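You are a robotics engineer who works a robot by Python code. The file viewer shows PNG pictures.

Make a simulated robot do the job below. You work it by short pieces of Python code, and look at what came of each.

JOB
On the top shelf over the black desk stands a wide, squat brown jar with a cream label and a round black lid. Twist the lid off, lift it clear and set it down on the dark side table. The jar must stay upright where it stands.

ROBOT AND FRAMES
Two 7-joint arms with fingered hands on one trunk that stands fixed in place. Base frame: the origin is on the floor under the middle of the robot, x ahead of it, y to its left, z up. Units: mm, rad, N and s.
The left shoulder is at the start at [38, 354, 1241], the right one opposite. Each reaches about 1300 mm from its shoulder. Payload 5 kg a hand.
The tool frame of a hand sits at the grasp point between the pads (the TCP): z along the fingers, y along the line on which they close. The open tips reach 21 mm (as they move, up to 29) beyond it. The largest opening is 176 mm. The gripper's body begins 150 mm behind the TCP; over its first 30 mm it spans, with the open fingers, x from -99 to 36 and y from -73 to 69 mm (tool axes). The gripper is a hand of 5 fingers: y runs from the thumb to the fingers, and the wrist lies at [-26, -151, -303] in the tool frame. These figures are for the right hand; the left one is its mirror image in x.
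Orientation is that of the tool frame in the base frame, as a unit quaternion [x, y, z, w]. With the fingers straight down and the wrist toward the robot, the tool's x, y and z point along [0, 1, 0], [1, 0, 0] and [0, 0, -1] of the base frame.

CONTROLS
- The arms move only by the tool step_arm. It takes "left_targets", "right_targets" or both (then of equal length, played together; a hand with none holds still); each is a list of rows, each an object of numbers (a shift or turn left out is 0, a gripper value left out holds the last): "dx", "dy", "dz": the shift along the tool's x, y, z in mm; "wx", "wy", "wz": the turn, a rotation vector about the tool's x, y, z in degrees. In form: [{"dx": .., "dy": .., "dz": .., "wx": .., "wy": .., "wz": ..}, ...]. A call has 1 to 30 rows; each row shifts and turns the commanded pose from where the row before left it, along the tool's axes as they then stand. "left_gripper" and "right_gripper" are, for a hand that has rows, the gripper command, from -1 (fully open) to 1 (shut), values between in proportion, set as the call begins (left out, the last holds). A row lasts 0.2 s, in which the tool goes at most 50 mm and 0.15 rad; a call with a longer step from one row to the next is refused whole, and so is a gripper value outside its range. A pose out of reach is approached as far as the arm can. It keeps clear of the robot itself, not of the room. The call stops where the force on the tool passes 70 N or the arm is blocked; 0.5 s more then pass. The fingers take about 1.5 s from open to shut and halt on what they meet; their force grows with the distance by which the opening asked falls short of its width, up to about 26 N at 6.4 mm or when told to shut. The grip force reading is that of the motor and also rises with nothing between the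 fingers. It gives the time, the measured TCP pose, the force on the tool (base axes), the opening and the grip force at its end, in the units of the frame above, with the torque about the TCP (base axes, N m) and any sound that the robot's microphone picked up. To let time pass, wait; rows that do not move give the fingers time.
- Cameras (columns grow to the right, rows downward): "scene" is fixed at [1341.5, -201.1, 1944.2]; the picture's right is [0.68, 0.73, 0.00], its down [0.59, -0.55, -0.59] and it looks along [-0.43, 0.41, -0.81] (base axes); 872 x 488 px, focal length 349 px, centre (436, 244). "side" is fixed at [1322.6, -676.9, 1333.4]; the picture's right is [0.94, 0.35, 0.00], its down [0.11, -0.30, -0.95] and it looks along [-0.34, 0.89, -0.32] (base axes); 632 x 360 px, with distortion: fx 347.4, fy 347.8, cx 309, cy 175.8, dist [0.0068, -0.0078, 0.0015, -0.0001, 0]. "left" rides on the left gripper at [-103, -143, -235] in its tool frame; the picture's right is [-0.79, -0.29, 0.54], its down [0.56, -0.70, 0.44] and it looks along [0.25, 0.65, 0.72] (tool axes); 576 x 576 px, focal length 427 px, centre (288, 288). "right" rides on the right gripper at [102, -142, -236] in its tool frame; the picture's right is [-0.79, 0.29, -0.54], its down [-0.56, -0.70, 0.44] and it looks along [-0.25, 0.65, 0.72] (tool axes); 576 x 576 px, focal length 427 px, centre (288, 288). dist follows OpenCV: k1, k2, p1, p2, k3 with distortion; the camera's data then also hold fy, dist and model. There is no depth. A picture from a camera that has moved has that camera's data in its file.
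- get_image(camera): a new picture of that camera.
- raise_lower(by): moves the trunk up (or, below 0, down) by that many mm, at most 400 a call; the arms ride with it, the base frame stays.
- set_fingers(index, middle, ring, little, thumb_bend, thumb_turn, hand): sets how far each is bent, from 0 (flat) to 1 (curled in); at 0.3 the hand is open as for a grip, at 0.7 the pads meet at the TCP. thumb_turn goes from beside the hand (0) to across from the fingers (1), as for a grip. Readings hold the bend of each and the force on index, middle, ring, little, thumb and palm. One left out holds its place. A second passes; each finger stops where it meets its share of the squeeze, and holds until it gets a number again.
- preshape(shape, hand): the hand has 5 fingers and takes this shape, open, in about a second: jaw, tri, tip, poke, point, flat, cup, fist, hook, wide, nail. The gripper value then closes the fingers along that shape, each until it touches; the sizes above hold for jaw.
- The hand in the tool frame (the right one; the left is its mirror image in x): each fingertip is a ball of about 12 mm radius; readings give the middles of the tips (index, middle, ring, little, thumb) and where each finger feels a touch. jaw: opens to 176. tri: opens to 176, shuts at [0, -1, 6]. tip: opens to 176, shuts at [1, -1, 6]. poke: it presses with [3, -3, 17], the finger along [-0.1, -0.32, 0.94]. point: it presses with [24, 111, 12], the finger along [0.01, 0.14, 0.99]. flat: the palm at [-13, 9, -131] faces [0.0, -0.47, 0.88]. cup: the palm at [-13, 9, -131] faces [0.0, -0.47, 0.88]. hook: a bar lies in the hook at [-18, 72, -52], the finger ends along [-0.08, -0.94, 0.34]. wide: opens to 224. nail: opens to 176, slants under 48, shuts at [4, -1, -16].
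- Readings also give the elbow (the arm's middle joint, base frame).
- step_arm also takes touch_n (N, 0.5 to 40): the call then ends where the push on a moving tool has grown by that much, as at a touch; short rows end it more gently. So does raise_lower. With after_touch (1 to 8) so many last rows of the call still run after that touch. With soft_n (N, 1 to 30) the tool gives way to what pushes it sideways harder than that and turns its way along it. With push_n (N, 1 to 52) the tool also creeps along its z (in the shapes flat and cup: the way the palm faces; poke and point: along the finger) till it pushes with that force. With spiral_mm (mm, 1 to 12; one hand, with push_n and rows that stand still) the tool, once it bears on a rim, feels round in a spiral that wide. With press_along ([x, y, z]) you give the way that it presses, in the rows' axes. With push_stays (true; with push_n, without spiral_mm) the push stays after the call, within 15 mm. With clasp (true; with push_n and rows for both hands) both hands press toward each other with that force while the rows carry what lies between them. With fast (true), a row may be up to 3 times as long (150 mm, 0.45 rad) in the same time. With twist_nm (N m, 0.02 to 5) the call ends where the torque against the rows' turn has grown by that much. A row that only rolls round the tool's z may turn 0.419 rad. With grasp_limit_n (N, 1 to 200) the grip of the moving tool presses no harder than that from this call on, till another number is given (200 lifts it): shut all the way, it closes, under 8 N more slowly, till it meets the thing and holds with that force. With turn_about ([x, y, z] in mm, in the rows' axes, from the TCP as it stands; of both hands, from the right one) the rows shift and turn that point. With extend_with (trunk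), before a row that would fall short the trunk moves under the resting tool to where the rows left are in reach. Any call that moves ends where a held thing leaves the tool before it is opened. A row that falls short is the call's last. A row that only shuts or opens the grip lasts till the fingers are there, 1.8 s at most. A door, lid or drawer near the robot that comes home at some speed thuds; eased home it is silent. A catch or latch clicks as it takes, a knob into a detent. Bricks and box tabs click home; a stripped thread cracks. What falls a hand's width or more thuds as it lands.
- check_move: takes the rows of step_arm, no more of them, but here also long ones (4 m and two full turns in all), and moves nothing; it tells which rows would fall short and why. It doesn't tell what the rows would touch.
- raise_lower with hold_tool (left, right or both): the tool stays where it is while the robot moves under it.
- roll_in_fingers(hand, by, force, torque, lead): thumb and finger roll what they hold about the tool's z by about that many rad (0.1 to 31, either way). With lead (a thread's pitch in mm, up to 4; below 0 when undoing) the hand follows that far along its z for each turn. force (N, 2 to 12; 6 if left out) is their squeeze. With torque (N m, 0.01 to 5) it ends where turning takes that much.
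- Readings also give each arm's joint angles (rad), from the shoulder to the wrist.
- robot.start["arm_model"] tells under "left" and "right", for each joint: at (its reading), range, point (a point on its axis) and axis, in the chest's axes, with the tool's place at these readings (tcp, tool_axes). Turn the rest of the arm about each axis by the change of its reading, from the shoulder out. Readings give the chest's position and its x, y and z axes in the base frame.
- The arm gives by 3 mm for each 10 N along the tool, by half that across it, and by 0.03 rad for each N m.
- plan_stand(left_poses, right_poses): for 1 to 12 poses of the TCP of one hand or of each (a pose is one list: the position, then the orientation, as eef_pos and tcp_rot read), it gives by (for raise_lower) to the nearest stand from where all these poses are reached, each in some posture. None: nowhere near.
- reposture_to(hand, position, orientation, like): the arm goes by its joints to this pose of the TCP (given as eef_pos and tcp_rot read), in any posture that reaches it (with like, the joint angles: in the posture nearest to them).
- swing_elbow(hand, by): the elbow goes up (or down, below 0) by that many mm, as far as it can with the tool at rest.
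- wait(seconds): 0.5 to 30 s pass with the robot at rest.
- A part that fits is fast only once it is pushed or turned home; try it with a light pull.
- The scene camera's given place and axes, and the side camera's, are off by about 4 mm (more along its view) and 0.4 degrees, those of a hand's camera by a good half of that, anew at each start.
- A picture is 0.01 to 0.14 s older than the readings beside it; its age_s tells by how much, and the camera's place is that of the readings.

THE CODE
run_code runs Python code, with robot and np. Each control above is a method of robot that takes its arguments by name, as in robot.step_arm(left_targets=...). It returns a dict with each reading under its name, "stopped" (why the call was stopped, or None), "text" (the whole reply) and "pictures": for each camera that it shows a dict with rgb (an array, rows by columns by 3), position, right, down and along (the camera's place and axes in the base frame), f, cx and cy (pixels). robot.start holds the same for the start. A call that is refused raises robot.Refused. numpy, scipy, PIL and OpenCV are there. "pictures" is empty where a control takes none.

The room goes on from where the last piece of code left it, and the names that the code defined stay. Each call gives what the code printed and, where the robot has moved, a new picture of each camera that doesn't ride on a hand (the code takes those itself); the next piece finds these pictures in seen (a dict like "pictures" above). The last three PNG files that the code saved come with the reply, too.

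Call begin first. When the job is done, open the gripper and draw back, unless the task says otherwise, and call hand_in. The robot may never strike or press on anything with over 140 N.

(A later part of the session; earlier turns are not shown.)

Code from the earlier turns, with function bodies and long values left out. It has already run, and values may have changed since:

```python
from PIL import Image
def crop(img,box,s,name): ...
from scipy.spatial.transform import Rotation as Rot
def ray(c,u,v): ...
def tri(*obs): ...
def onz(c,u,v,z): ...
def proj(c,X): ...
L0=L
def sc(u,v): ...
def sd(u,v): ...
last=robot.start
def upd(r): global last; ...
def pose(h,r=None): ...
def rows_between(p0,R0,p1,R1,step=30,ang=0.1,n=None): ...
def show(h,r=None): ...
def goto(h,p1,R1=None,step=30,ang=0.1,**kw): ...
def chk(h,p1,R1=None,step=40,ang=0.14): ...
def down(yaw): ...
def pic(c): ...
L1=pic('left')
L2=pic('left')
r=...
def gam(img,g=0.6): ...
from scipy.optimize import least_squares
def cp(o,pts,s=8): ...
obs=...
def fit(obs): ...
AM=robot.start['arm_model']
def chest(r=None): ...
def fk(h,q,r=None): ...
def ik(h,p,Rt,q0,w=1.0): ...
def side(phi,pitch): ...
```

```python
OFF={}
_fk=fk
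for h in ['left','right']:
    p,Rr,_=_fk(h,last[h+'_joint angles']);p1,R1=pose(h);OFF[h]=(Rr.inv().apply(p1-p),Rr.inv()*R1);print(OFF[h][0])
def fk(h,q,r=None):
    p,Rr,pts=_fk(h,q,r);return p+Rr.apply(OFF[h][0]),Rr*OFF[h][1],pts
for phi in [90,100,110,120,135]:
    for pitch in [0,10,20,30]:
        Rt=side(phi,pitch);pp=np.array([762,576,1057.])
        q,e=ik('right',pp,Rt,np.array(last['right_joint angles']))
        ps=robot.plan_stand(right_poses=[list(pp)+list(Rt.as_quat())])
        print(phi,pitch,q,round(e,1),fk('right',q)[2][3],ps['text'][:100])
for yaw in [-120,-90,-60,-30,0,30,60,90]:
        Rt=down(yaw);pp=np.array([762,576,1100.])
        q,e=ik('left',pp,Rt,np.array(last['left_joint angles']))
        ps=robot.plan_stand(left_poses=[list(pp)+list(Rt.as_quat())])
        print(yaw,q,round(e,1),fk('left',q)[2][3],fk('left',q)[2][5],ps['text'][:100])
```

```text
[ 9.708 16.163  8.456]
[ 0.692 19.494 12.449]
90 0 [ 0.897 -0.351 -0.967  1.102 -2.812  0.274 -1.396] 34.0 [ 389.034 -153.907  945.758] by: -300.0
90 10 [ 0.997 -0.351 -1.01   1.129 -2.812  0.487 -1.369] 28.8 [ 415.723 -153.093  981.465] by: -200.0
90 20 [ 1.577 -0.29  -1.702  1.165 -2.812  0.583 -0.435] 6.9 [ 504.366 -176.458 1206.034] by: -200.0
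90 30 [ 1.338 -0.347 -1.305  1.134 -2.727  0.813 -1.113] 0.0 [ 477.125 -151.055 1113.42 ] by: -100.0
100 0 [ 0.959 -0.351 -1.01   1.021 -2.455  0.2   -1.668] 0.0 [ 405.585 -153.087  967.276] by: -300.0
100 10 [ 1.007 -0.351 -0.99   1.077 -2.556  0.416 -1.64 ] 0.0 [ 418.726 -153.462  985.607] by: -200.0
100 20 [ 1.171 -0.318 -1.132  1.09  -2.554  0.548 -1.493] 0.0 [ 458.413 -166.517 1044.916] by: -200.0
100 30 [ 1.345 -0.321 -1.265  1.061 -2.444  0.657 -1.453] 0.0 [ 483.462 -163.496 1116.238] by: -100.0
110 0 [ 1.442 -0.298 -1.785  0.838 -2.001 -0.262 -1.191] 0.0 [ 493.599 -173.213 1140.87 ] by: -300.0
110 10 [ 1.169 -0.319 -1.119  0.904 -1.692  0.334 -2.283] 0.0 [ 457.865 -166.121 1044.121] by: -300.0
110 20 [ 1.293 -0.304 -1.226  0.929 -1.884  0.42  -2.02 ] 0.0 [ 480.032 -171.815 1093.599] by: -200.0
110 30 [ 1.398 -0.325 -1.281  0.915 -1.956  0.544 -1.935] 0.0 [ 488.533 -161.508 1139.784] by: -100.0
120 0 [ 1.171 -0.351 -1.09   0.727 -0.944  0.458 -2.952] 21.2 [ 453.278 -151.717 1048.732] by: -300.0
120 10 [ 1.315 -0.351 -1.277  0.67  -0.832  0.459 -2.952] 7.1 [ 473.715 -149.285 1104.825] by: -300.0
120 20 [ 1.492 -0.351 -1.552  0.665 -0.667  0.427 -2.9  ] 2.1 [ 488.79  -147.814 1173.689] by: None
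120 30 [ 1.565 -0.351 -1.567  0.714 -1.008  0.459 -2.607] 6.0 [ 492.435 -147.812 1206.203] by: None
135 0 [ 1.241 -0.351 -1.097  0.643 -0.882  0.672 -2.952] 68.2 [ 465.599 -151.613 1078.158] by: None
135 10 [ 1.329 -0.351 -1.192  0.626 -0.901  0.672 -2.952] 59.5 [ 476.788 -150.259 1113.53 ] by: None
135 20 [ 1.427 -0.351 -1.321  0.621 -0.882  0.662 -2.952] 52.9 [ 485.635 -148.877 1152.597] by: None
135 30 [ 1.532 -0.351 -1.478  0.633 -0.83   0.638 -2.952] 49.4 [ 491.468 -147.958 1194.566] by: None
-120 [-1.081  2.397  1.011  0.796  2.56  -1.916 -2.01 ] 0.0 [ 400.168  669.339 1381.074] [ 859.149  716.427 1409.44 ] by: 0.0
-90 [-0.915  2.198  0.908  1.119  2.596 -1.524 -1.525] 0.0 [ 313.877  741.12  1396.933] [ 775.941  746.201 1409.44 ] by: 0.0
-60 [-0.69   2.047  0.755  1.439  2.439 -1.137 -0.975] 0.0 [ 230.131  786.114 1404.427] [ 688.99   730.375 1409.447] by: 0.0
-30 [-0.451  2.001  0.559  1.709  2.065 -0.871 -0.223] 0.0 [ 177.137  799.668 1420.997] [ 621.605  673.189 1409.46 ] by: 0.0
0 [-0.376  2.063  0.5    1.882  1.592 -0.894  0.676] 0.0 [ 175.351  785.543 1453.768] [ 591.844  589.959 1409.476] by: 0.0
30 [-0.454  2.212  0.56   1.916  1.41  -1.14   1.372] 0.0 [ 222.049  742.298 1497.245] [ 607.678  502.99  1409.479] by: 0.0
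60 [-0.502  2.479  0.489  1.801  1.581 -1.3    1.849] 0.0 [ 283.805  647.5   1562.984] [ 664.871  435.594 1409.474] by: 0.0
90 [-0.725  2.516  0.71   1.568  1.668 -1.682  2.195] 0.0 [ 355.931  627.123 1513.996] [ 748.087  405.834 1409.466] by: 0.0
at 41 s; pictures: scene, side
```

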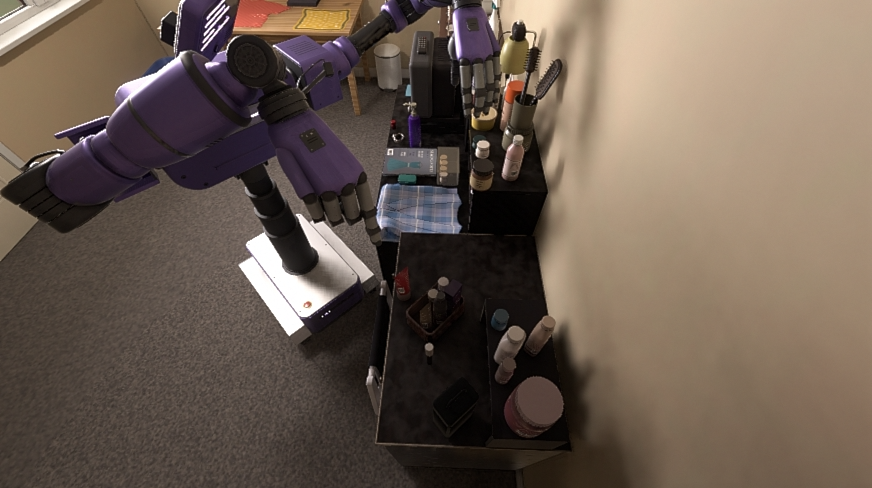

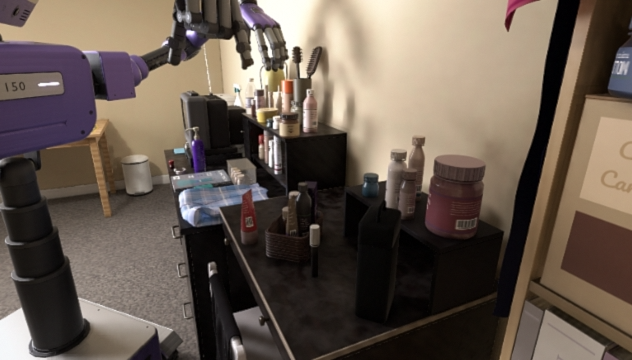

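```python
def inv(phi,pitch): return side(phi,pitch)*Rot.from_rotvec([0,0,np.pi])
rng=np.random.default_rng(0)
def ikm(h,p,Rt,n=12,r=None):
    rg=np.array(AM[h]['range']);out=[]
    for i in range(n):
        q0=rng.uniform(rg[:,0],rg[:,1]);q,e=ik(h,p,Rt,q0,0.01)
        if e<2: out.append(q)
    return out
pp=np.array([762,576,1057.])
for phi in [30,46,60,75]:
    for pitch in [0,20]:
        Rt=inv(phi,pitch)
        ps=robot.plan_stand(right_poses=[list(pp)+list(Rt.as_quat())])
        q,e=ik('right',pp,Rt,np.array(last['right_joint angles']))
        print(phi,pitch,ps['text'][:100],q,round(e,1),fk('right',q)[2][3])
for phi,pitch in [(90,0),(90,15),(95,15),(100,15),(90,30),(100,30)]:
    print(phi,pitch,robot.plan_stand(right_poses=[list(pp)+list(side(phi,pitch).as_quat())],left_poses=[[762,576,1100]+list(down(y).as_quat()) for y in [-60,-20]]+[[762,576,1200]+list(down(-40).as_quat())])['text'])
print(chk('right',[770,400,1100],side(95,20)))
print(chk('right',[640,450,1100],inv(46,10)))
```

```text
30 0 by: -200.0 [ 1.847 -0.351 -1.91   1.157 -2.812  0.244 -2.952] 88.4 [ 487.272 -149.792 1322.436]
30 20 by: -100.0 [ 1.805 -0.348 -1.904  1.118 -2.788  0.176 -2.905] 0.0 [ 490.886 -151.108 1303.581]
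46 0 by: -200.0 [ 1.819 -0.351 -1.961  0.94  -2.812 -0.244 -2.952] 97.1 [ 489.959 -150.422 1307.888]
46 20 by: -100.0 [ 1.803 -0.347 -1.985  0.933 -2.778 -0.291 -2.952] 0.0 [ 492.206 -152.95  1299.87 ]
60 0 by: -300.0 [ 1.763 -0.351 -1.974  0.755 -2.812 -0.629 -2.952] 104.2 [ 493.109 -150.595 1282.229]
60 20 by: None [ 1.78  -0.351 -2.019  0.784 -2.812 -0.624 -2.952] 26.2 [ 492.804 -151.226 1288.229]
75 0 by: None [ 1.718 -0.351 -1.97   0.636 -2.812 -0.896 -2.952] 123.6 [ 494.48  -150.536 1261.874]
75 20 by: None [ 1.777 -0.351 -2.048  0.698 -2.812 -0.86  -2.952] 73.3 [ 493.215 -151.684 1286.203]
90 0 by: -100.0
90 15 by: -100.0
95 15 by: -100.0
100 15 by: -100.0
90 30 by: 0.0
100 30 by: 0.0
every row is in reach
right fingertips at the last pose, as now bent (base frame): [[865.0, 415.0, 1099.0], [770.0, 318.0, 1113.0], [767.0, 294.0, 1092.0], [766.0, 276.0, 1077.0], [667.0, 395.0, 1099.0]]
right hand would fall short: row 14, 16, 18 (row 14: joint 5, 7 at its end (1 is at the shoulder); short by 22.0 mm and 0.105 rad; another posture of the arm reaches the last pose; with extend_with the robot looks for a place from which the rows are in reach)
right fingertips at the last pose, as now bent (base frame): [[574.0, 522.0, 1100.0], [590.0, 389.0, 1131.0], [587.0, 379.0, 1161.0], [583.0, 372.0, 1182.0], [716.0, 382.0, 1100.0]]
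at 45 s; pictures: scene, side
```

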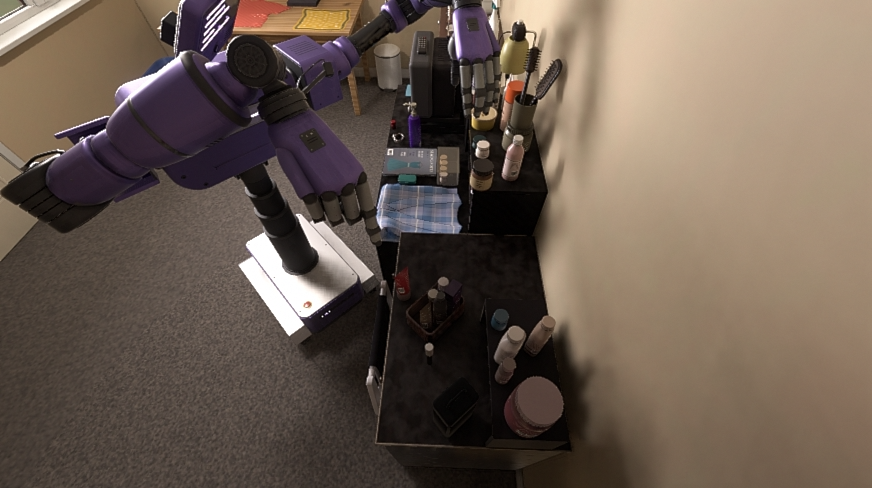

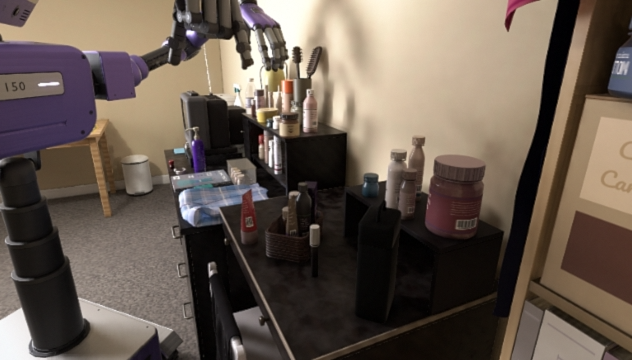

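```python
r=upd(robot.preshape(shape='tri',hand='right'))
print(chk('right',[770,330,1200],side(95,15)))
r=goto('right',[770,330,1200],side(95,15),right_gripper=-0.2)
print(r['right_joint angles'],r['right_elbow'],r['chest position'],r['right_fingertips'])
R1=pic('right');L3=pic('left')
Image.fromarray(np.hstack([gam(L3['rgb'],.8),gam(R1['rgb'],.8)])).save('a.png')
```

```text
every row is in reach
right fingertips at the last pose, as now bent (base frame): [[864.0, 350.0, 1213.0], [862.0, 342.0, 1184.0], [767.0, 225.0, 1183.0], [766.0, 209.0, 1166.0], [668.0, 326.0, 1200.0]]
right pos [ 768.6  330.5 1202.5] y [ 0.996  0.085 -0.001] z [-0.082  0.964 -0.254] F [1.0, -1.3, 0.7] T [-0.15, -0.05, 0.02] gap 105.5 ff [0.0, 0.0, 0.1, 0.0, 0.1, 0.0] stop None
[1.326, 0.159, -1.15, 1.676, -2.501, 0.7, -1.141] [518.5, -398.6, 1098.2] [35.7, 0.3, 1241.4] [[15.4, 64.9, 7.3], [-15.3, 65.7, 6.8], [-43.8, -12.5, -97.4], [-63.8, -12.9, -107.7], [-0.2, -66.2, 5.4]]
at 51 s; pictures: scene, side, a.png
```

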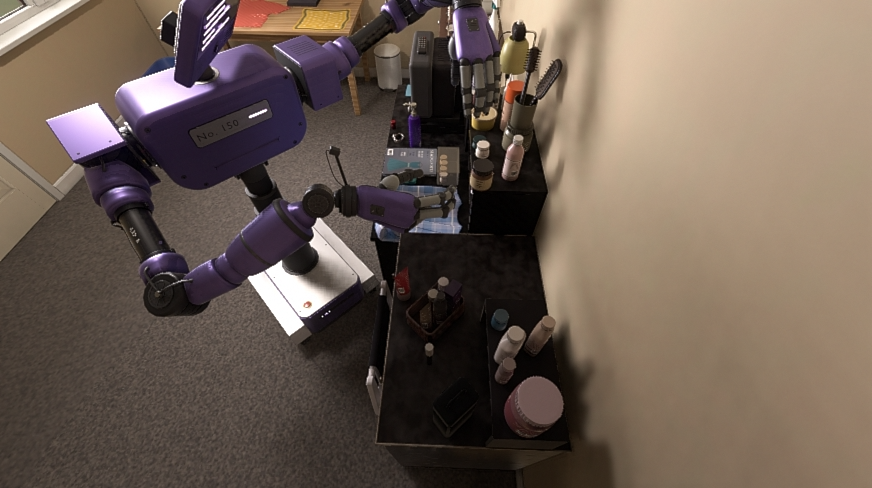

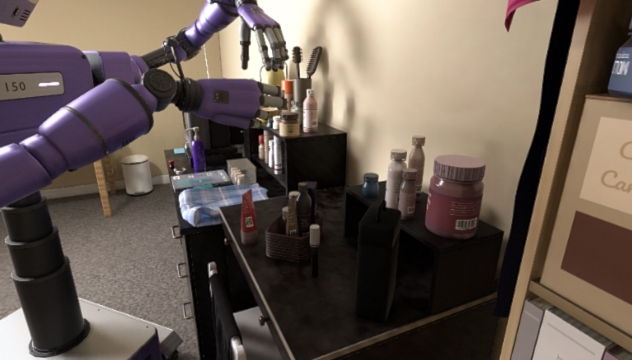

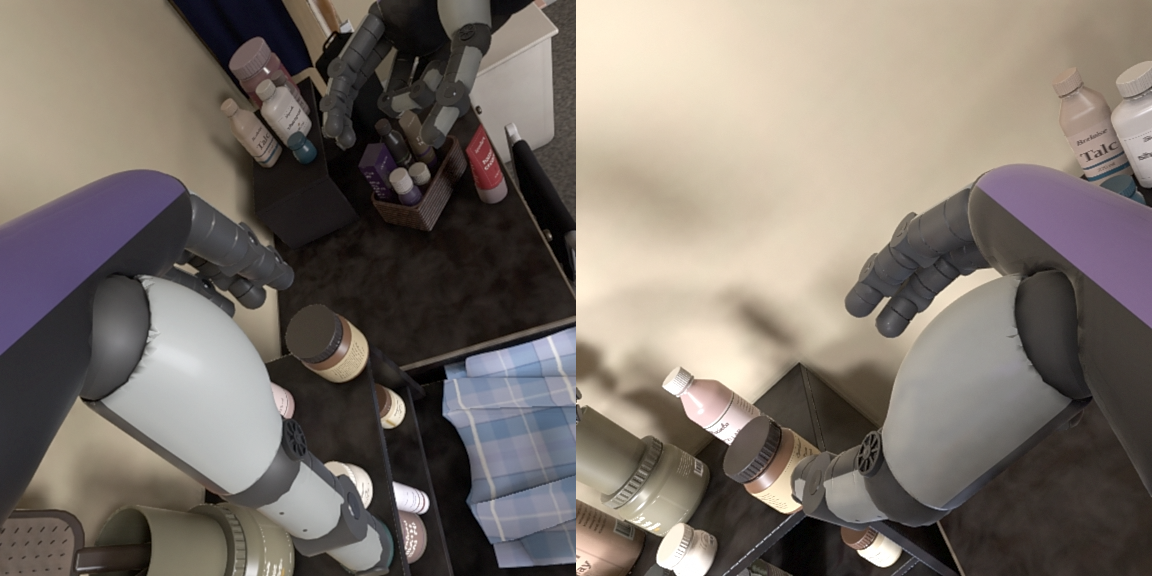

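```python
crop(gam(L3['rgb']),(300,0,520,180),4,'a.png')
crop(gam(seen['scene']['rgb']),(340,150,480,250),7,'b.png')
crop(gam(R1['rgb']),(135,400,255,530),7,'c.png')
p,Rr=pose('right')
tips=p+Rr.apply(np.array(last['right_fingertips']))
print((proj(L3,tips)-[300,0]+.5)*4)
print((proj(seen['scene'],tips)-[340,150]+.5)*7)
S1=seen['scene'];D1=seen['side']
```

```text
[[114.678 492.112]
 [167.546 537.33 ]
 [529.576 262.592]
 [567.22  269.134]
 [517.143 511.402]]
[[796.675 258.108]
 [782.824 319.05 ]
 [476.194 368.694]
 [453.195 414.575]
 [562.711 149.418]]
at 51 s; pictures: a.png, b.png, c.png
```

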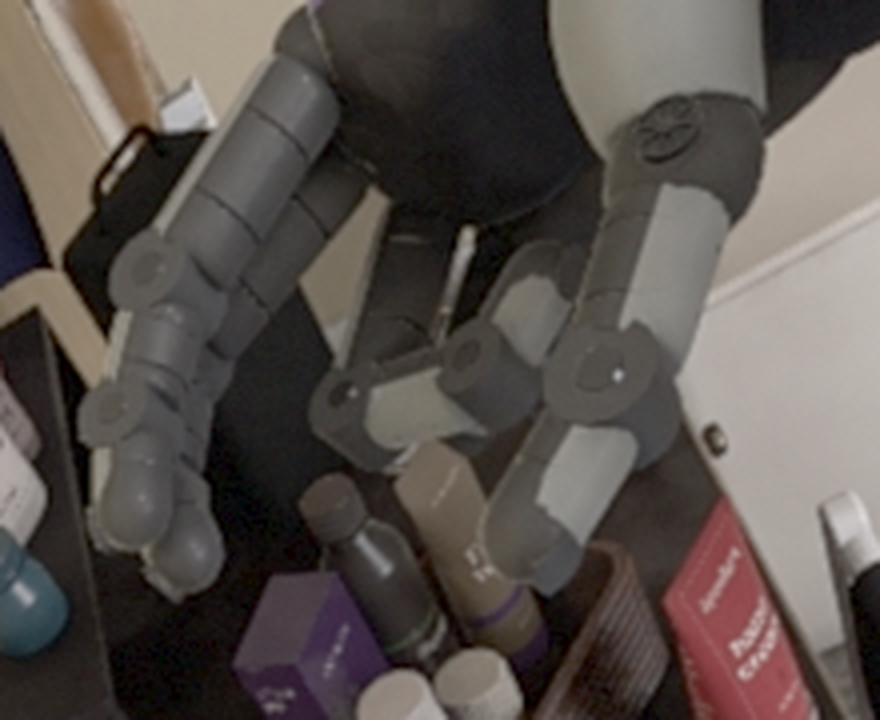

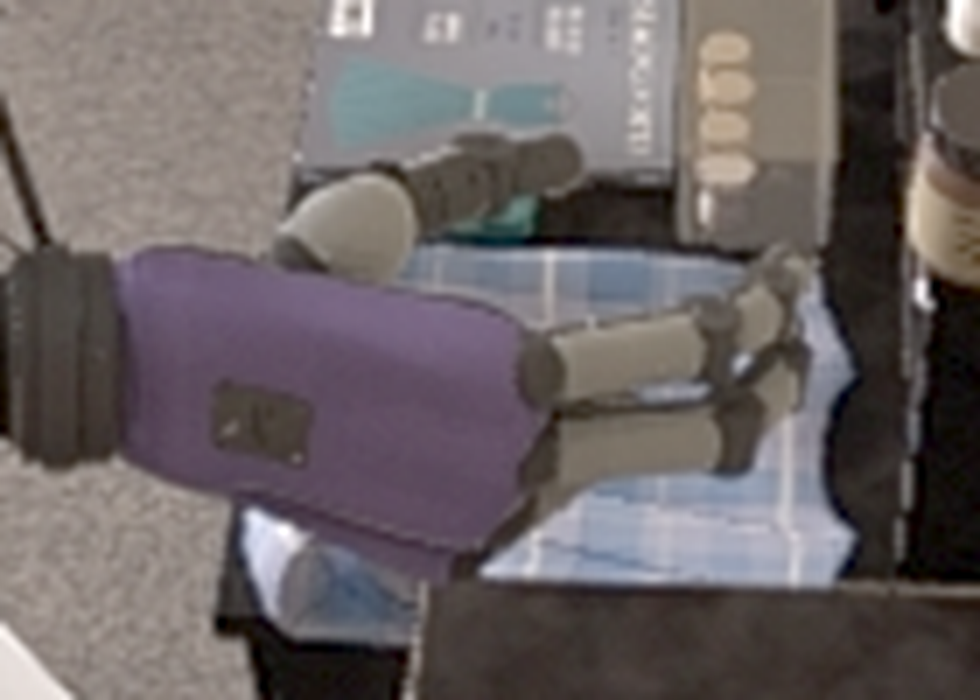

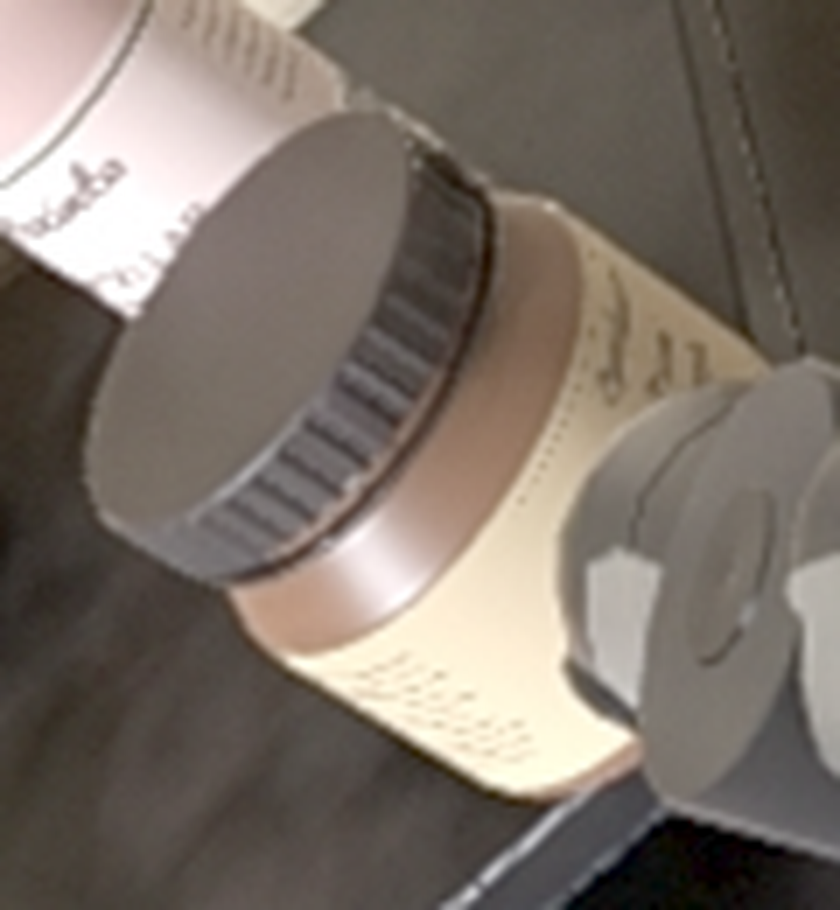

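```python
def ontool(c,u,v,x,p,Rr):
    o,d=ray(c,u,v);o=Rr.inv().apply(o-p);d=Rr.inv().apply(d);return o+d*(x-o[0])/d[0]
for n,(u,v),x in [('iMCP',(300,40),22),('iPIP',(147,268),25),('iDIP',(108,413),25),('itip',(135,497),15),('rPIP',(343,392),-34),('rDIP',(468,358),-34),('rtip',(545,270),-44),('tIP',(602,368),12),('tMCP',(668,128),15),('ttip',(525,525),0)]:
    print(n,ontool(L3,300+(u-14)/4-.5,(v-8)/4-.5,x,p,Rr))
obs['top'].append((R1,cp((135,400),[(365,110),(300,130),(210,205),(135,320),(90,430),(95,505),(150,528),(230,485),(320,385),(385,270),(408,170)],7)))
obs['lidbot'].append((R1,cp((135,400),[(235,583),(310,560),(400,470),(465,350),(495,240)],7)))
obs['labtop'].append((R1,cp((135,400),[(310,655),(400,615),(490,515),(555,390),(582,280)],7)))
obs['labbot'].append((R1,cp((135,400),[(530,797),(580,780),(630,745)],7)))
print(fit(obs))
# lid centre rays, camera by camera
for z in [1105,1110,1115]:
    print(z)
    for c,pts in obs['top']:
        X=np.array([onz(c,u,v,z) for u,v in pts])
        s=least_squares(lambda p:np.hypot(X[:,0]-p[0],X[:,1]-p[1])-p[2],[760,575,36]);print('  ',s.x)
    print('   scene',onz(*sc(453,582),z))
print('front corner',tri((R1,135+665/7,400+805/7),sc(402,684),sd(503,440)))
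print('wall corner',tri((R1,801-576,363),sc(708,688),sd(746,412)))
print('pink top',tri((R1,673-576,379),(L0,319,233)))
print('white top',tri((R1,672-576,545),(L0,396,363)))
```

```text
iMCP [  22.      54.719 -136.919]
iPIP [ 25.     82.121 -64.862]
iDIP [ 25.     76.829 -16.523]
itip [15.    63.091  6.099]
rPIP [-34.     38.443 -55.193]
rDIP [-34.     -3.895 -63.969]
rtip [-44.    -12.787 -97.633]
tIP [ 12.    -78.652 -29.368]
tMCP [ 15.    -74.878 -92.668]
ttip [  0.    -65.108   7.111]
(array([ 754.728,  576.588, 1123.871, 1104.957, 1091.073, 1041.11 ,   35.568,   40.919]), np.float64(1.6268236314570785))
1105
   [767.418 575.058  36.815]
   [769.13  577.795  36.873]
   [767.422 576.356  37.034]
   [766.594 614.615  38.395]
   scene [ 750.706  583.086 1105.   ]
1110
   [763.613 575.503  36.437]
   [765.456 576.919  36.489]
   [763.421 576.69   36.601]
   [764.218 604.873  37.644]
   scene [ 754.226  578.414 1110.   ]
1115
   [759.808 575.949  36.06 ]
   [761.781 576.043  36.106]
   [759.42  577.024  36.168]
   [761.843 595.131  36.893]
   scene [ 757.746  573.741 1115.   ]
front corner (array([ 740.052,  551.604, 1016.027]), [17.4, 19.7, 16.8])
wall corner (array([ 954.184,  720.944, 1031.554]), [4.0, 4.6, 5.9])
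pink top (array([ 800.224,  689.414, 1202.639]), [1.4, 1.4])
white top (array([ 645.696,  702.645, 1081.93 ]), [0.1, 0.1])
at 51 s; pictures: none, as the robot has not moved
```

```python
r=upd(robot.preshape(shape='tri',hand='left'))
goto('left',[690,590,1300],down(-45),left_gripper=-0.2)
goto('left',[760,576,1270],down(-65));L4=pic('left')
goto('left',[750,570,1270],down(-20));L5=pic('left')
goto('left',[730,600,1290],down(25));L6=pic('left')
Image.fromarray(np.hstack([gam(x['rgb'],.8) for x in (L4,L5,L6)])).save('a.png')
for c in (L4,L5,L6): print(proj(c,[760,576,1115]))
```

```text
left pos [ 690.2  590.1 1299.2] y [ 0.705 -0.709 -0.002] z [-0.006 -0.002 -1.   ] F [0.1, -0.7, 0.2] T [0.05, 0.03, -0.01] gap 105.4 ff [0.1, 0.0, 0.1, 0.0, 0.1, 0.0] stop None
left pos [ 760.6  574.5 1269.8] y [ 0.422 -0.907 -0.01 ] z [-0.01   0.006 -1.   ] F [0.1, -0.7, 0.5] T [0.13, -0.03, 0.03] gap 105.5 ff [0.0, 0.0, 0.1, 0.0, 0.0, 0.1] stop None
left pos [ 749.1  571.2 1272. ] y [ 0.941 -0.339  0.007] z [ 0.007 -0.003 -1.   ] F [-1.2, 0.5, 0.4] T [0.02, 0.0, 0.01] gap 105.5 ff [0.1, 0.0, 0.0, 0.1, 0.1, 0.0] stop None
left pos [ 729.8  601.  1287.8] y [ 0.904  0.428 -0.004] z [-0.002 -0.006 -1.   ] F [0.0, 0.6, -0.6] T [-0.01, 0.12, 0.0] gap 105.5 ff [0.0, 0.0, 0.0, 0.0, 0.0, 0.1] stop None
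[[380.331 425.516]]
[[372.73  423.138]]
[[412.38  398.143]]
at 60 s; pictures: scene, side, a.png
```

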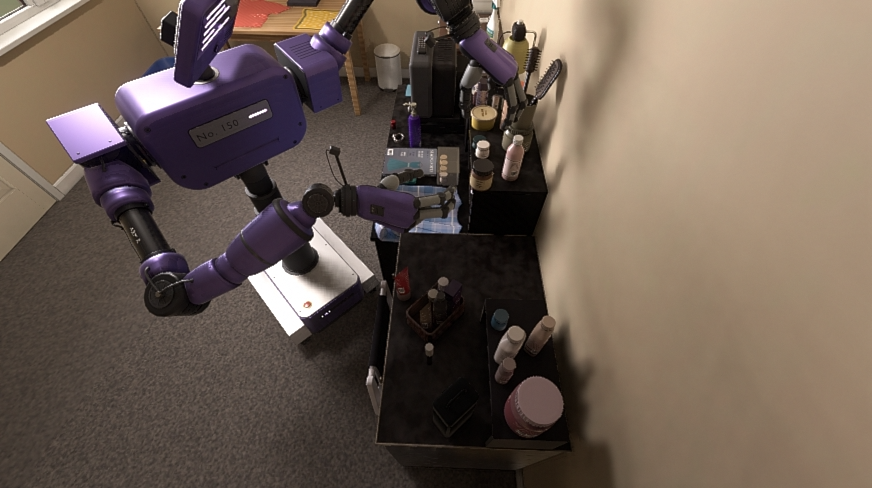

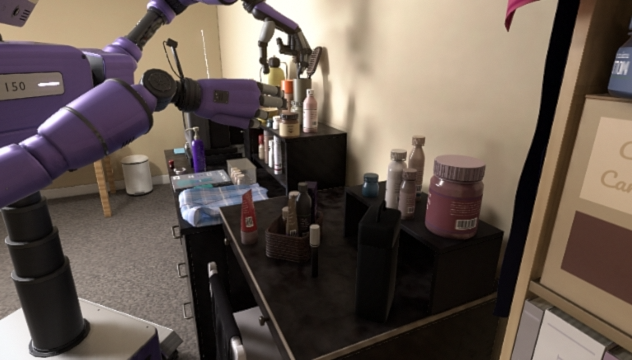

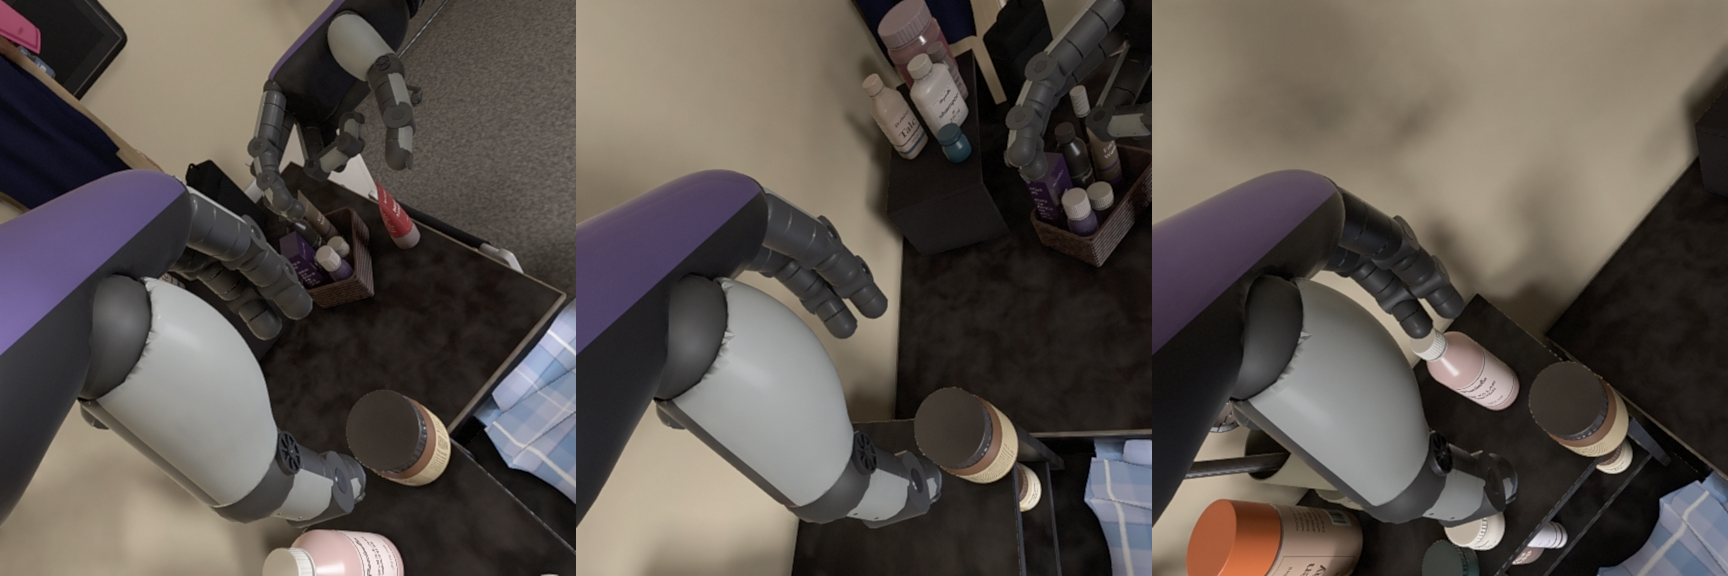

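```python
crop(gam(L4['rgb']),(340,380,460,500),7,'a.png')
crop(gam(L5['rgb']),(330,375,450,495),7,'b.png')
crop(gam(L6['rgb']),(370,350,490,470),7,'c.png')
```

```text
at 60 s; pictures: a.png, b.png, c.png
```

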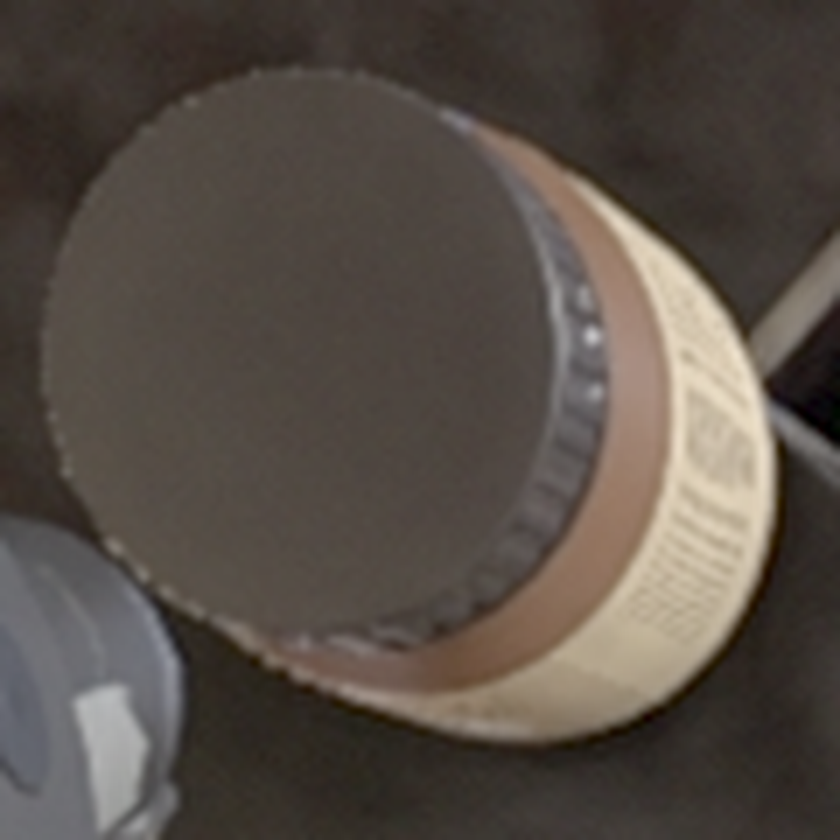

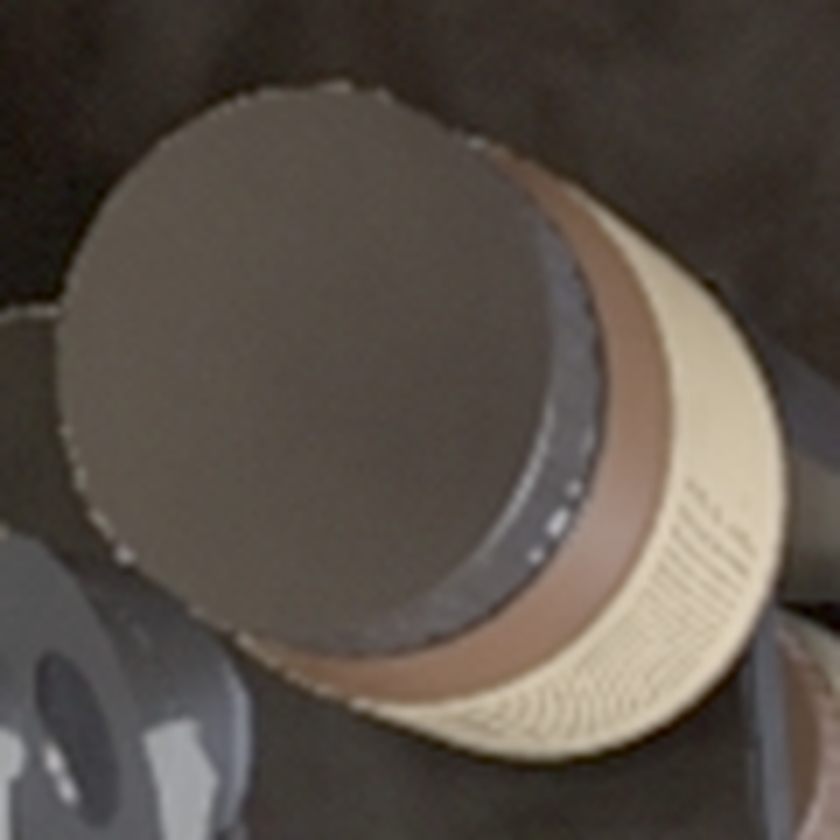

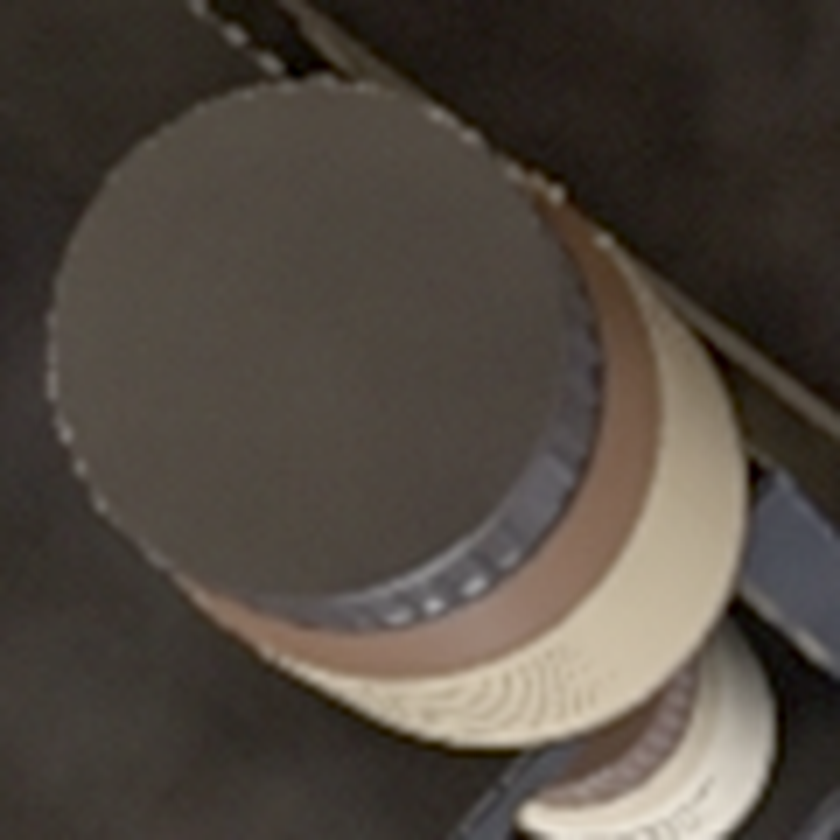

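```python
obs['top']+= [(L4,cp((340,380),[(300,69),(190,102),(95,185),(44,330),(68,470),(115,545),(200,612),(300,635),(420,597),(510,510),(556,380),(545,260),(490,160),(400,88)],7)),
 (L5,cp((330,375),[(340,88),(240,96),(140,165),(68,280),(66,430),(95,515),(200,607),(300,630),(420,595),(505,520),(550,400),(545,270),(440,122)],7)),
 (L6,cp((370,350),[(325,80),(220,98),(110,180),(52,320),(65,435),(100,505),(220,587),(320,597),(440,565),(520,480),(568,360),(550,240),(438,115)],7))]
obs['lidbot']+=[(L4,cp((340,380),[(380,652),(480,615),(560,535),(605,420),(602,310)],7)),(L5,cp((330,375),[(350,660),(460,630),(550,555),(600,450),(605,350)],7)),(L6,cp((370,350),[(350,634),(450,612),(540,545),(595,450),(604,360)],7))]
obs['labtop']+=[(L4,cp((340,380),[(420,694),(520,665),(610,595),(660,490),(668,370),(640,270)],7)),(L5,cp((330,375),[(420,705),(530,675),(620,595),(668,480),(668,360)],7)),(L6,cp((370,350),[(400,680),(500,660),(600,580),(652,480),(660,380)],7))]
obs['labbot']+=[(L4,cp((340,380),[(540,742),(640,715),(730,630),(773,520),(768,410)],7)),(L5,cp((330,375),[(550,758),(650,732),(740,655),(783,540),(778,430)],7)),(L6,cp((370,350),[(500,748),(600,725),(690,660),(740,560),(745,460)],7))]
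def adj(c,e):
    M=np.stack([c['right'],c['down'],c['along']],1);M2=M@Rot.from_rotvec(e[3:]).as_matrix()
    d=dict(c);d['position']=c['position']+M@e[:3];d['right'],d['down'],d['along']=M2.T;return d
def fit2(obs,rights):
    def res(p):
        cx,cy,zt,zb,zlt,zlb,rl,rb=p[:8];out=[]
        for k,z,rr in [('top',zt,rl),('lidbot',zb,rl),('labtop',zlt,rb),('labbot',zlb,rb)]:
            for c,pts in obs[k]:
                c2=adj(c,p[14:20] if any(c is x for x in rights) else p[8:14])
                for u,v in pts:
                    X=onz(c2,u,v,z);out.append((np.hypot(X[0]-cx,X[1]-cy)-rr)/1.5)
        sg=np.array([2.2]*3+[.004]*3)
        return np.r_[out,p[8:14]/sg,p[14:20]/sg]
    s=least_squares(res,np.r_[[758,575,1119,1103,1088,1040,36,41],np.zeros(12)],x_scale=np.r_[np.ones(11),[.002]*3,1,1,1,[.002]*3]);return s.x,np.std(s.fun)*1.5
x,e=fit2(obs,[R1]);print(x,e)
EL,ER=x[8:14],x[14:20]
for z in [1112,1118]:
    print(z)
    for c,pts in obs['top']:
        X=np.array([onz(c,u,v,z) for u,v in pts])
        s=least_squares(lambda p:np.hypot(X[:,0]-p[0],X[:,1]-p[1])-p[2],[760,575,36]);print('  ',s.x)
print('corner',tri((adj(L4,EL),340+770/7,380+398/7),(adj(L6,EL),370+775/7,350+468/7)))
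print('wall corner',tri((adj(R1,ER),801-576,363),(adj(L6,EL),1476-1152,294)))
```

```text
[ 760.951  578.574 1118.808 1099.609 1084.313 1032.516   35.933   40.238   -2.267   -0.611   -0.176   -0.001   -0.002   -0.001    2.427   -0.094    0.719
    0.       0.004   -0.001] 0.653160628348308
1112
   [762.091 575.682  36.286]
   [763.986 576.569  36.336]
   [761.821 576.823  36.428]
   [763.268 600.976  37.344]
   [760.746 577.656  36.261]
   [761.641 577.803  36.403]
   [762.252 577.465  36.384]
1118
   [757.526 576.217  35.833]
   [759.576 575.518  35.875]
   [757.019 577.224  35.908]
   [760.417 589.286  36.442]
   [758.425 578.934  35.709]
   [758.825 576.989  35.848]
   [760.547 575.576  35.854]
corner (array([764.335, 551.03 , 925.172]), [19.0, 19.0])
wall corner (array([ 961.834,  739.008, 1015.65 ]), [1.5, 1.5])
at 60 s; pictures: none, as the robot has not moved
```

```python
J=np.array([760.5,578.]);U=np.array([-.7193,.6947]);N=np.array([.6947,.7193])
def un(X): return np.array([(X[:2]-J)@U,(X[:2]-J)@N])
for nm,c,o,s,pts in [('end',L1,(320,260),8,[(0,285),(95,293)]),('end',L2,(275,295),8,[(0,522),(120,472)]),('end',L0,(390,200),8,[(0,393),(110,398)]),('end',L6,(370,350),7,[(195,8),(275,68)]),('front',L4,(340,380),7,[(770,405),(840,465)]),('front',L0,(280,180),4,[(750,440),(690,600),(560,1100)]),('corner',L6,(370,350),7,[(775,468)])]:
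    print(nm,[un(onz(adj(c,EL),u,v,1029)) for u,v in cp(o,pts,s)])
goto('left',[760,578,1270],down(-50),left_gripper=0.6)
print(last['left_fingertips'])
goto('left',[760,578,1165],down(-50))
L7=pic('left');R2=pic('right')
Image.fromarray(np.hstack([gam(L7['rgb'],.8),gam(R2['rgb'],.8)])).save('a.png')
```

```text
end [array([-31.334, 127.191]), array([-32.14 , 102.909])]
end [array([-27.907, 111.847]), array([-29.172,  84.225])]
end [array([-28.463, 103.987]), array([-28.209,  79.756])]
end [array([-31.383,  91.036]), array([-31.664,  71.915])]
front [array([ 23.822, -31.649]), array([ 36.282, -31.662])]
front [array([ 32.545, -32.965]), array([ 94.491, -26.601]), array([264.977, -25.987])]
corner [array([-30.137, -31.319])]
left pos [ 759.8  576.4 1270.9] y [ 0.636 -0.771 -0.001] z [ 0.003  0.003 -1.   ] F [0.1, -0.3, 0.4] T [0.0, -0.01, 0.02] gap 34.5 ff [0.0, 0.0, 0.0, 0.0, 0.0, 0.1] stop None
[[-16.2, 29.7, 7.1], [15.1, 30.4, 5.8], [42.6, -12.7, -97.3], [64.4, -14.0, -107.3], [-0.1, -31.2, 5.0]]
left pos [ 759.3  578.1 1163.6] y [ 0.643 -0.766 -0.001] z [-0.002 -0.001 -1.   ] F [0.3, -0.2, -0.3] T [0.04, -0.09, -0.03] gap 34.5 ff [0.0, 0.1, 0.0, 0.0, 0.1, 0.0] stop None
at 65 s; pictures: scene, side, a.png
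```

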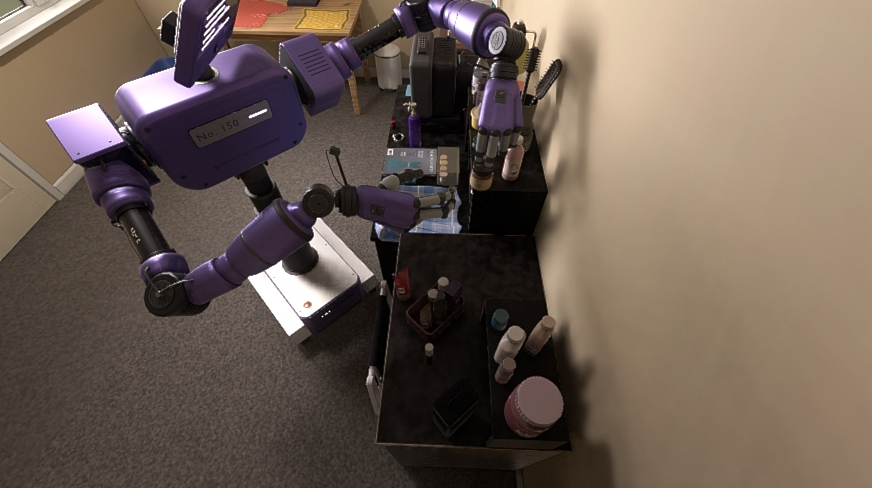

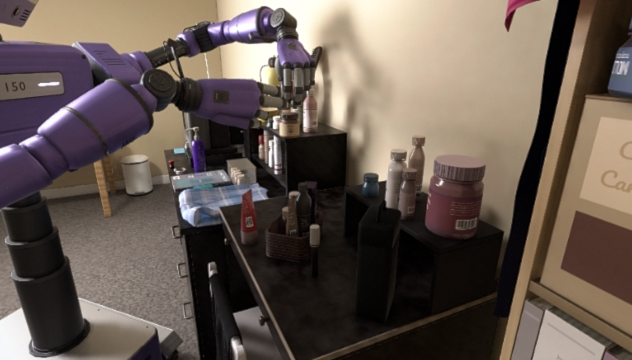

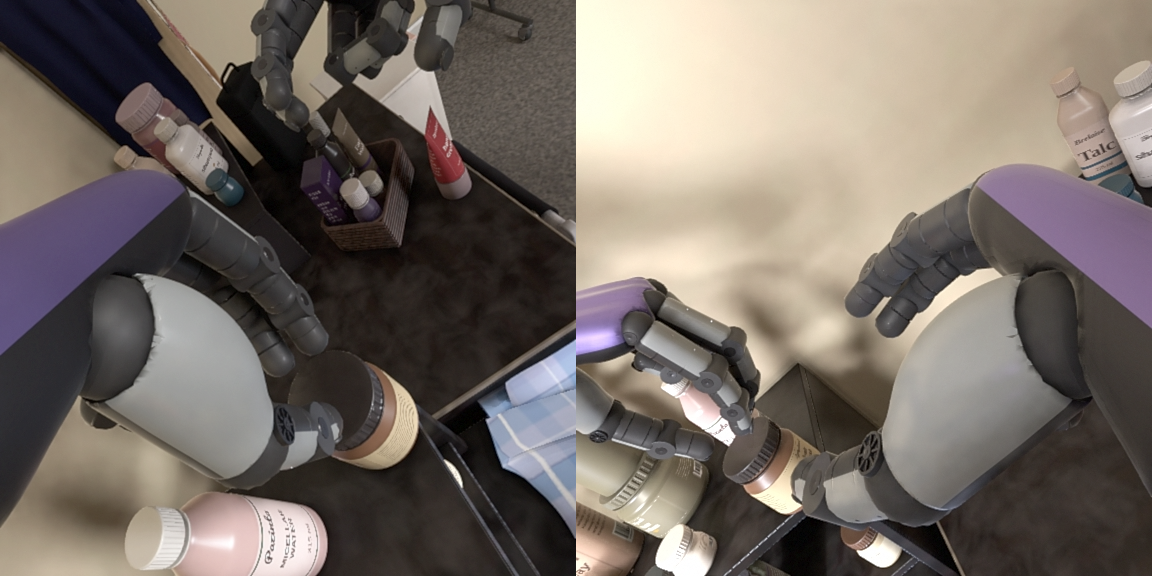

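```python
r=upd(robot.step_arm(left_targets=[{}],left_gripper=0.85))
print(r['left_fingertips'],r['left_finger_gap'])
r=upd(robot.step_arm(left_targets=[dict(dz=3)]*4))
r=upd(robot.step_arm(left_targets=[dict(dz=1.2)]*22,touch_n=2))
print(r['text'][:1200])
r=upd(robot.step_arm(left_targets=[dict(dz=-10)]*3));show('left')
```

```text
[[-14.5, 18.2, 6.8], [14.2, 18.9, 6.7], [43.1, -12.8, -98.8], [64.5, -14.6, -108.9], [-0.3, -20.1, 4.3]] 12.3
time_s: 70.2
left_eef_pos: [760.5, 578.5, 1145.0]
left_tcp_rot: [0.94, 0.342, 0.0, -0.001]
left_force: [0.0, -0.8, 2.4]
left_torque: [0.03, 0.04, 0.01]
left_finger_gap: 13.3
left_grip_force: 0.1
left_shape: tri
left_bend: [0.67, 0.67, 0.95, 0.96, 0.67, 1.0]
left_finger forces: [0.1, 0.0, 0.1, 0.0, 1.6, 0.0]
left_fingertips: [[-14.5, 18.2, 6.8], [14.2, 18.9, 6.7], [43.2, -12.8, -97.2], [63.2, -15.0, -108.0], [-0.6, -20.6, 4.1]]
left_touch: [-, -, -, -, [-5.6, -24.9, 21.8]]
left_joint angles: [-0.602, 2.026, 0.773, 1.506, 2.316, -1.108, -0.703]
left_elbow: [210.6, 790.7, 1415.9]
right_eef_pos: [770.3, 329.8, 1201.7]
right_tcp_rot: [0.537, 0.582, 0.412, -0.45]
right_force: [0.3, -0.3, 0.5]
right_torque: [0.0, -0.02, -0.01]
right_finger_gap: 105.5
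right_grip_force: 0.1
right_shape: tri
right_bend: [0.46, 0.46, 0.95, 0.96, 0.46, 1.0]
right_finger forces: [0.0, 0.1, 0.0, 0.0, 0.0, 0.1]
right_fingertips: [[15.4, 64.9, 7.3], [-15.3, 65.7, 6.8], [-43.8, -12.5, -97.4], [-63.8, -12.9, -107.7], [-0.2, -66.2, 5.4]]
right_joint angles: [1.325, 0.157, -1.148, 1.677, -2.505, 0.707, -1.138]
right_elbow: [517.9, -399.5, 1101.1]
left joints allow a turn about the tool's z of: [1.396, -2.967]
trunk tr
left pos [ 759.3  578.6 1174.1] y [ 0.643 -0.766 -0.001] z [ 0.001  0.003 -1.   ] F [0.7, 0.0, 0.1] T [-0.01, 0.02, 0.01] gap 13.3 ff [0.1, 0.0, 0.0, 0.1, 0.0, 0.1] stop None
at 71 s; pictures: scene, side
```

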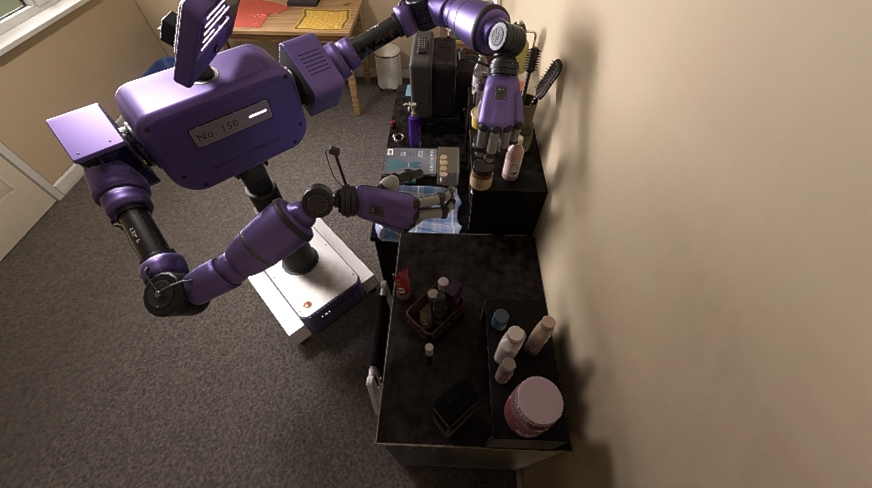

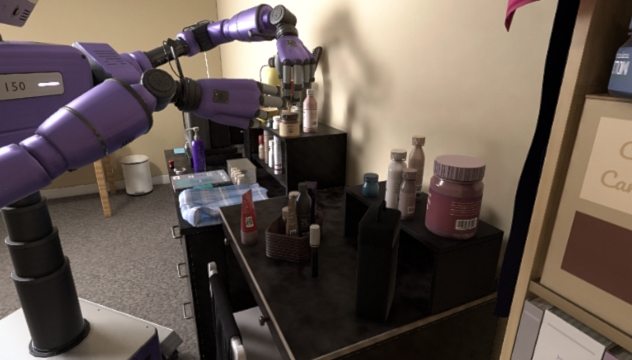

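```python
def fit3(obs,rights,zt0=1123):
    def res(p):
        cx,cy,zt,zb,zlt,zlb,rl,rb=p[:8];out=[]
        for k,z,rr in [('top',zt,rl),('lidbot',zb,rl),('labtop',zlt,rb),('labbot',zlb,rb)]:
            for c,pts in obs[k]:
                c2=adj(c,p[14:20] if any(c is x for x in rights) else p[8:14])
                for u,v in pts:
                    X=onz(c2,u,v,z);out.append((np.hypot(X[0]-cx,X[1]-cy)-rr)/1.5)
        sg=np.array([2.2]*3+[.004]*3)
        return np.r_[out,p[8:14]/sg,p[14:20]/sg,(zt-zt0)/0.8]
    s=least_squares(res,np.r_[[758,575,1119,1103,1088,1040,36,41],np.zeros(12)],x_scale=np.r_[np.ones(11),[.002]*3,1,1,1,[.002]*3]);return s.x,np.std(s.fun)*1.5
x,e=fit3(obs,[R1]);print(x,e);EL,ER=x[8:14],x[14:20];J=x[:2].copy()
goto('left',[745,590,1280],down(-45))
for phi,pt in [(95,0),(95,10),(100,10),(100,15)]:
    print(phi,pt,chk('right',[759,578,1065],side(phi,pt)))
crop(gam(L7['rgb']),(280,330,480,500),5,'a.png')
```

```text
[ 760.815  578.569 1122.479 1103.266 1087.907 1036.348   35.873   40.075   -3.501   -1.218   -2.138    0.001   -0.003   -0.001    0.99    -1.043    0.577
    0.002    0.002    0.001] 0.678058852923471
left pos [ 747.8  590.2 1279.7] y [ 0.707 -0.707 -0.   ] z [-0.005 -0.004 -1.   ] F [0.2, 0.4, -0.5] T [-0.09, 0.05, 0.0] gap 13.3 ff [0.0, 0.0, 0.0, 0.1, 0.0, 0.1] stop None
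95 0 right hand would fall short: row 8 (row 8: the arm would meet the robot's body; short by 32.0 mm and 0.035 rad; another posture of the arm reaches the last pose; with extend_with the robot looks for a place from which the rows are in reach)
right fingertips at the last pose, as now bent (base frame): [[823.0, 591.0, 1082.0], [824.0, 591.0, 1052.0], [755.0, 481.0, 1022.0], [754.0, 469.0, 1002.0], [692.0, 577.0, 1067.0]]
95 10 every row is in reach
right fingertips at the last pose, as now bent (base frame): [[823.0, 593.0, 1080.0], [824.0, 588.0, 1051.0], [756.0, 474.0, 1040.0], [755.0, 460.0, 1022.0], [692.0, 577.0, 1066.0]]
100 10 every row is in reach
right fingertips at the last pose, as now bent (base frame): [[821.0, 599.0, 1080.0], [823.0, 594.0, 1051.0], [765.0, 475.0, 1040.0], [765.0, 460.0, 1022.0], [693.0, 572.0, 1066.0]]
100 15 every row is in reach
right fingertips at the last pose, as now bent (base frame): [[821.0, 600.0, 1080.0], [823.0, 592.0, 1051.0], [765.0, 473.0, 1049.0], [766.0, 457.0, 1033.0], [693.0, 571.0, 1065.0]]
at 73 s; pictures: scene, side, a.png
```

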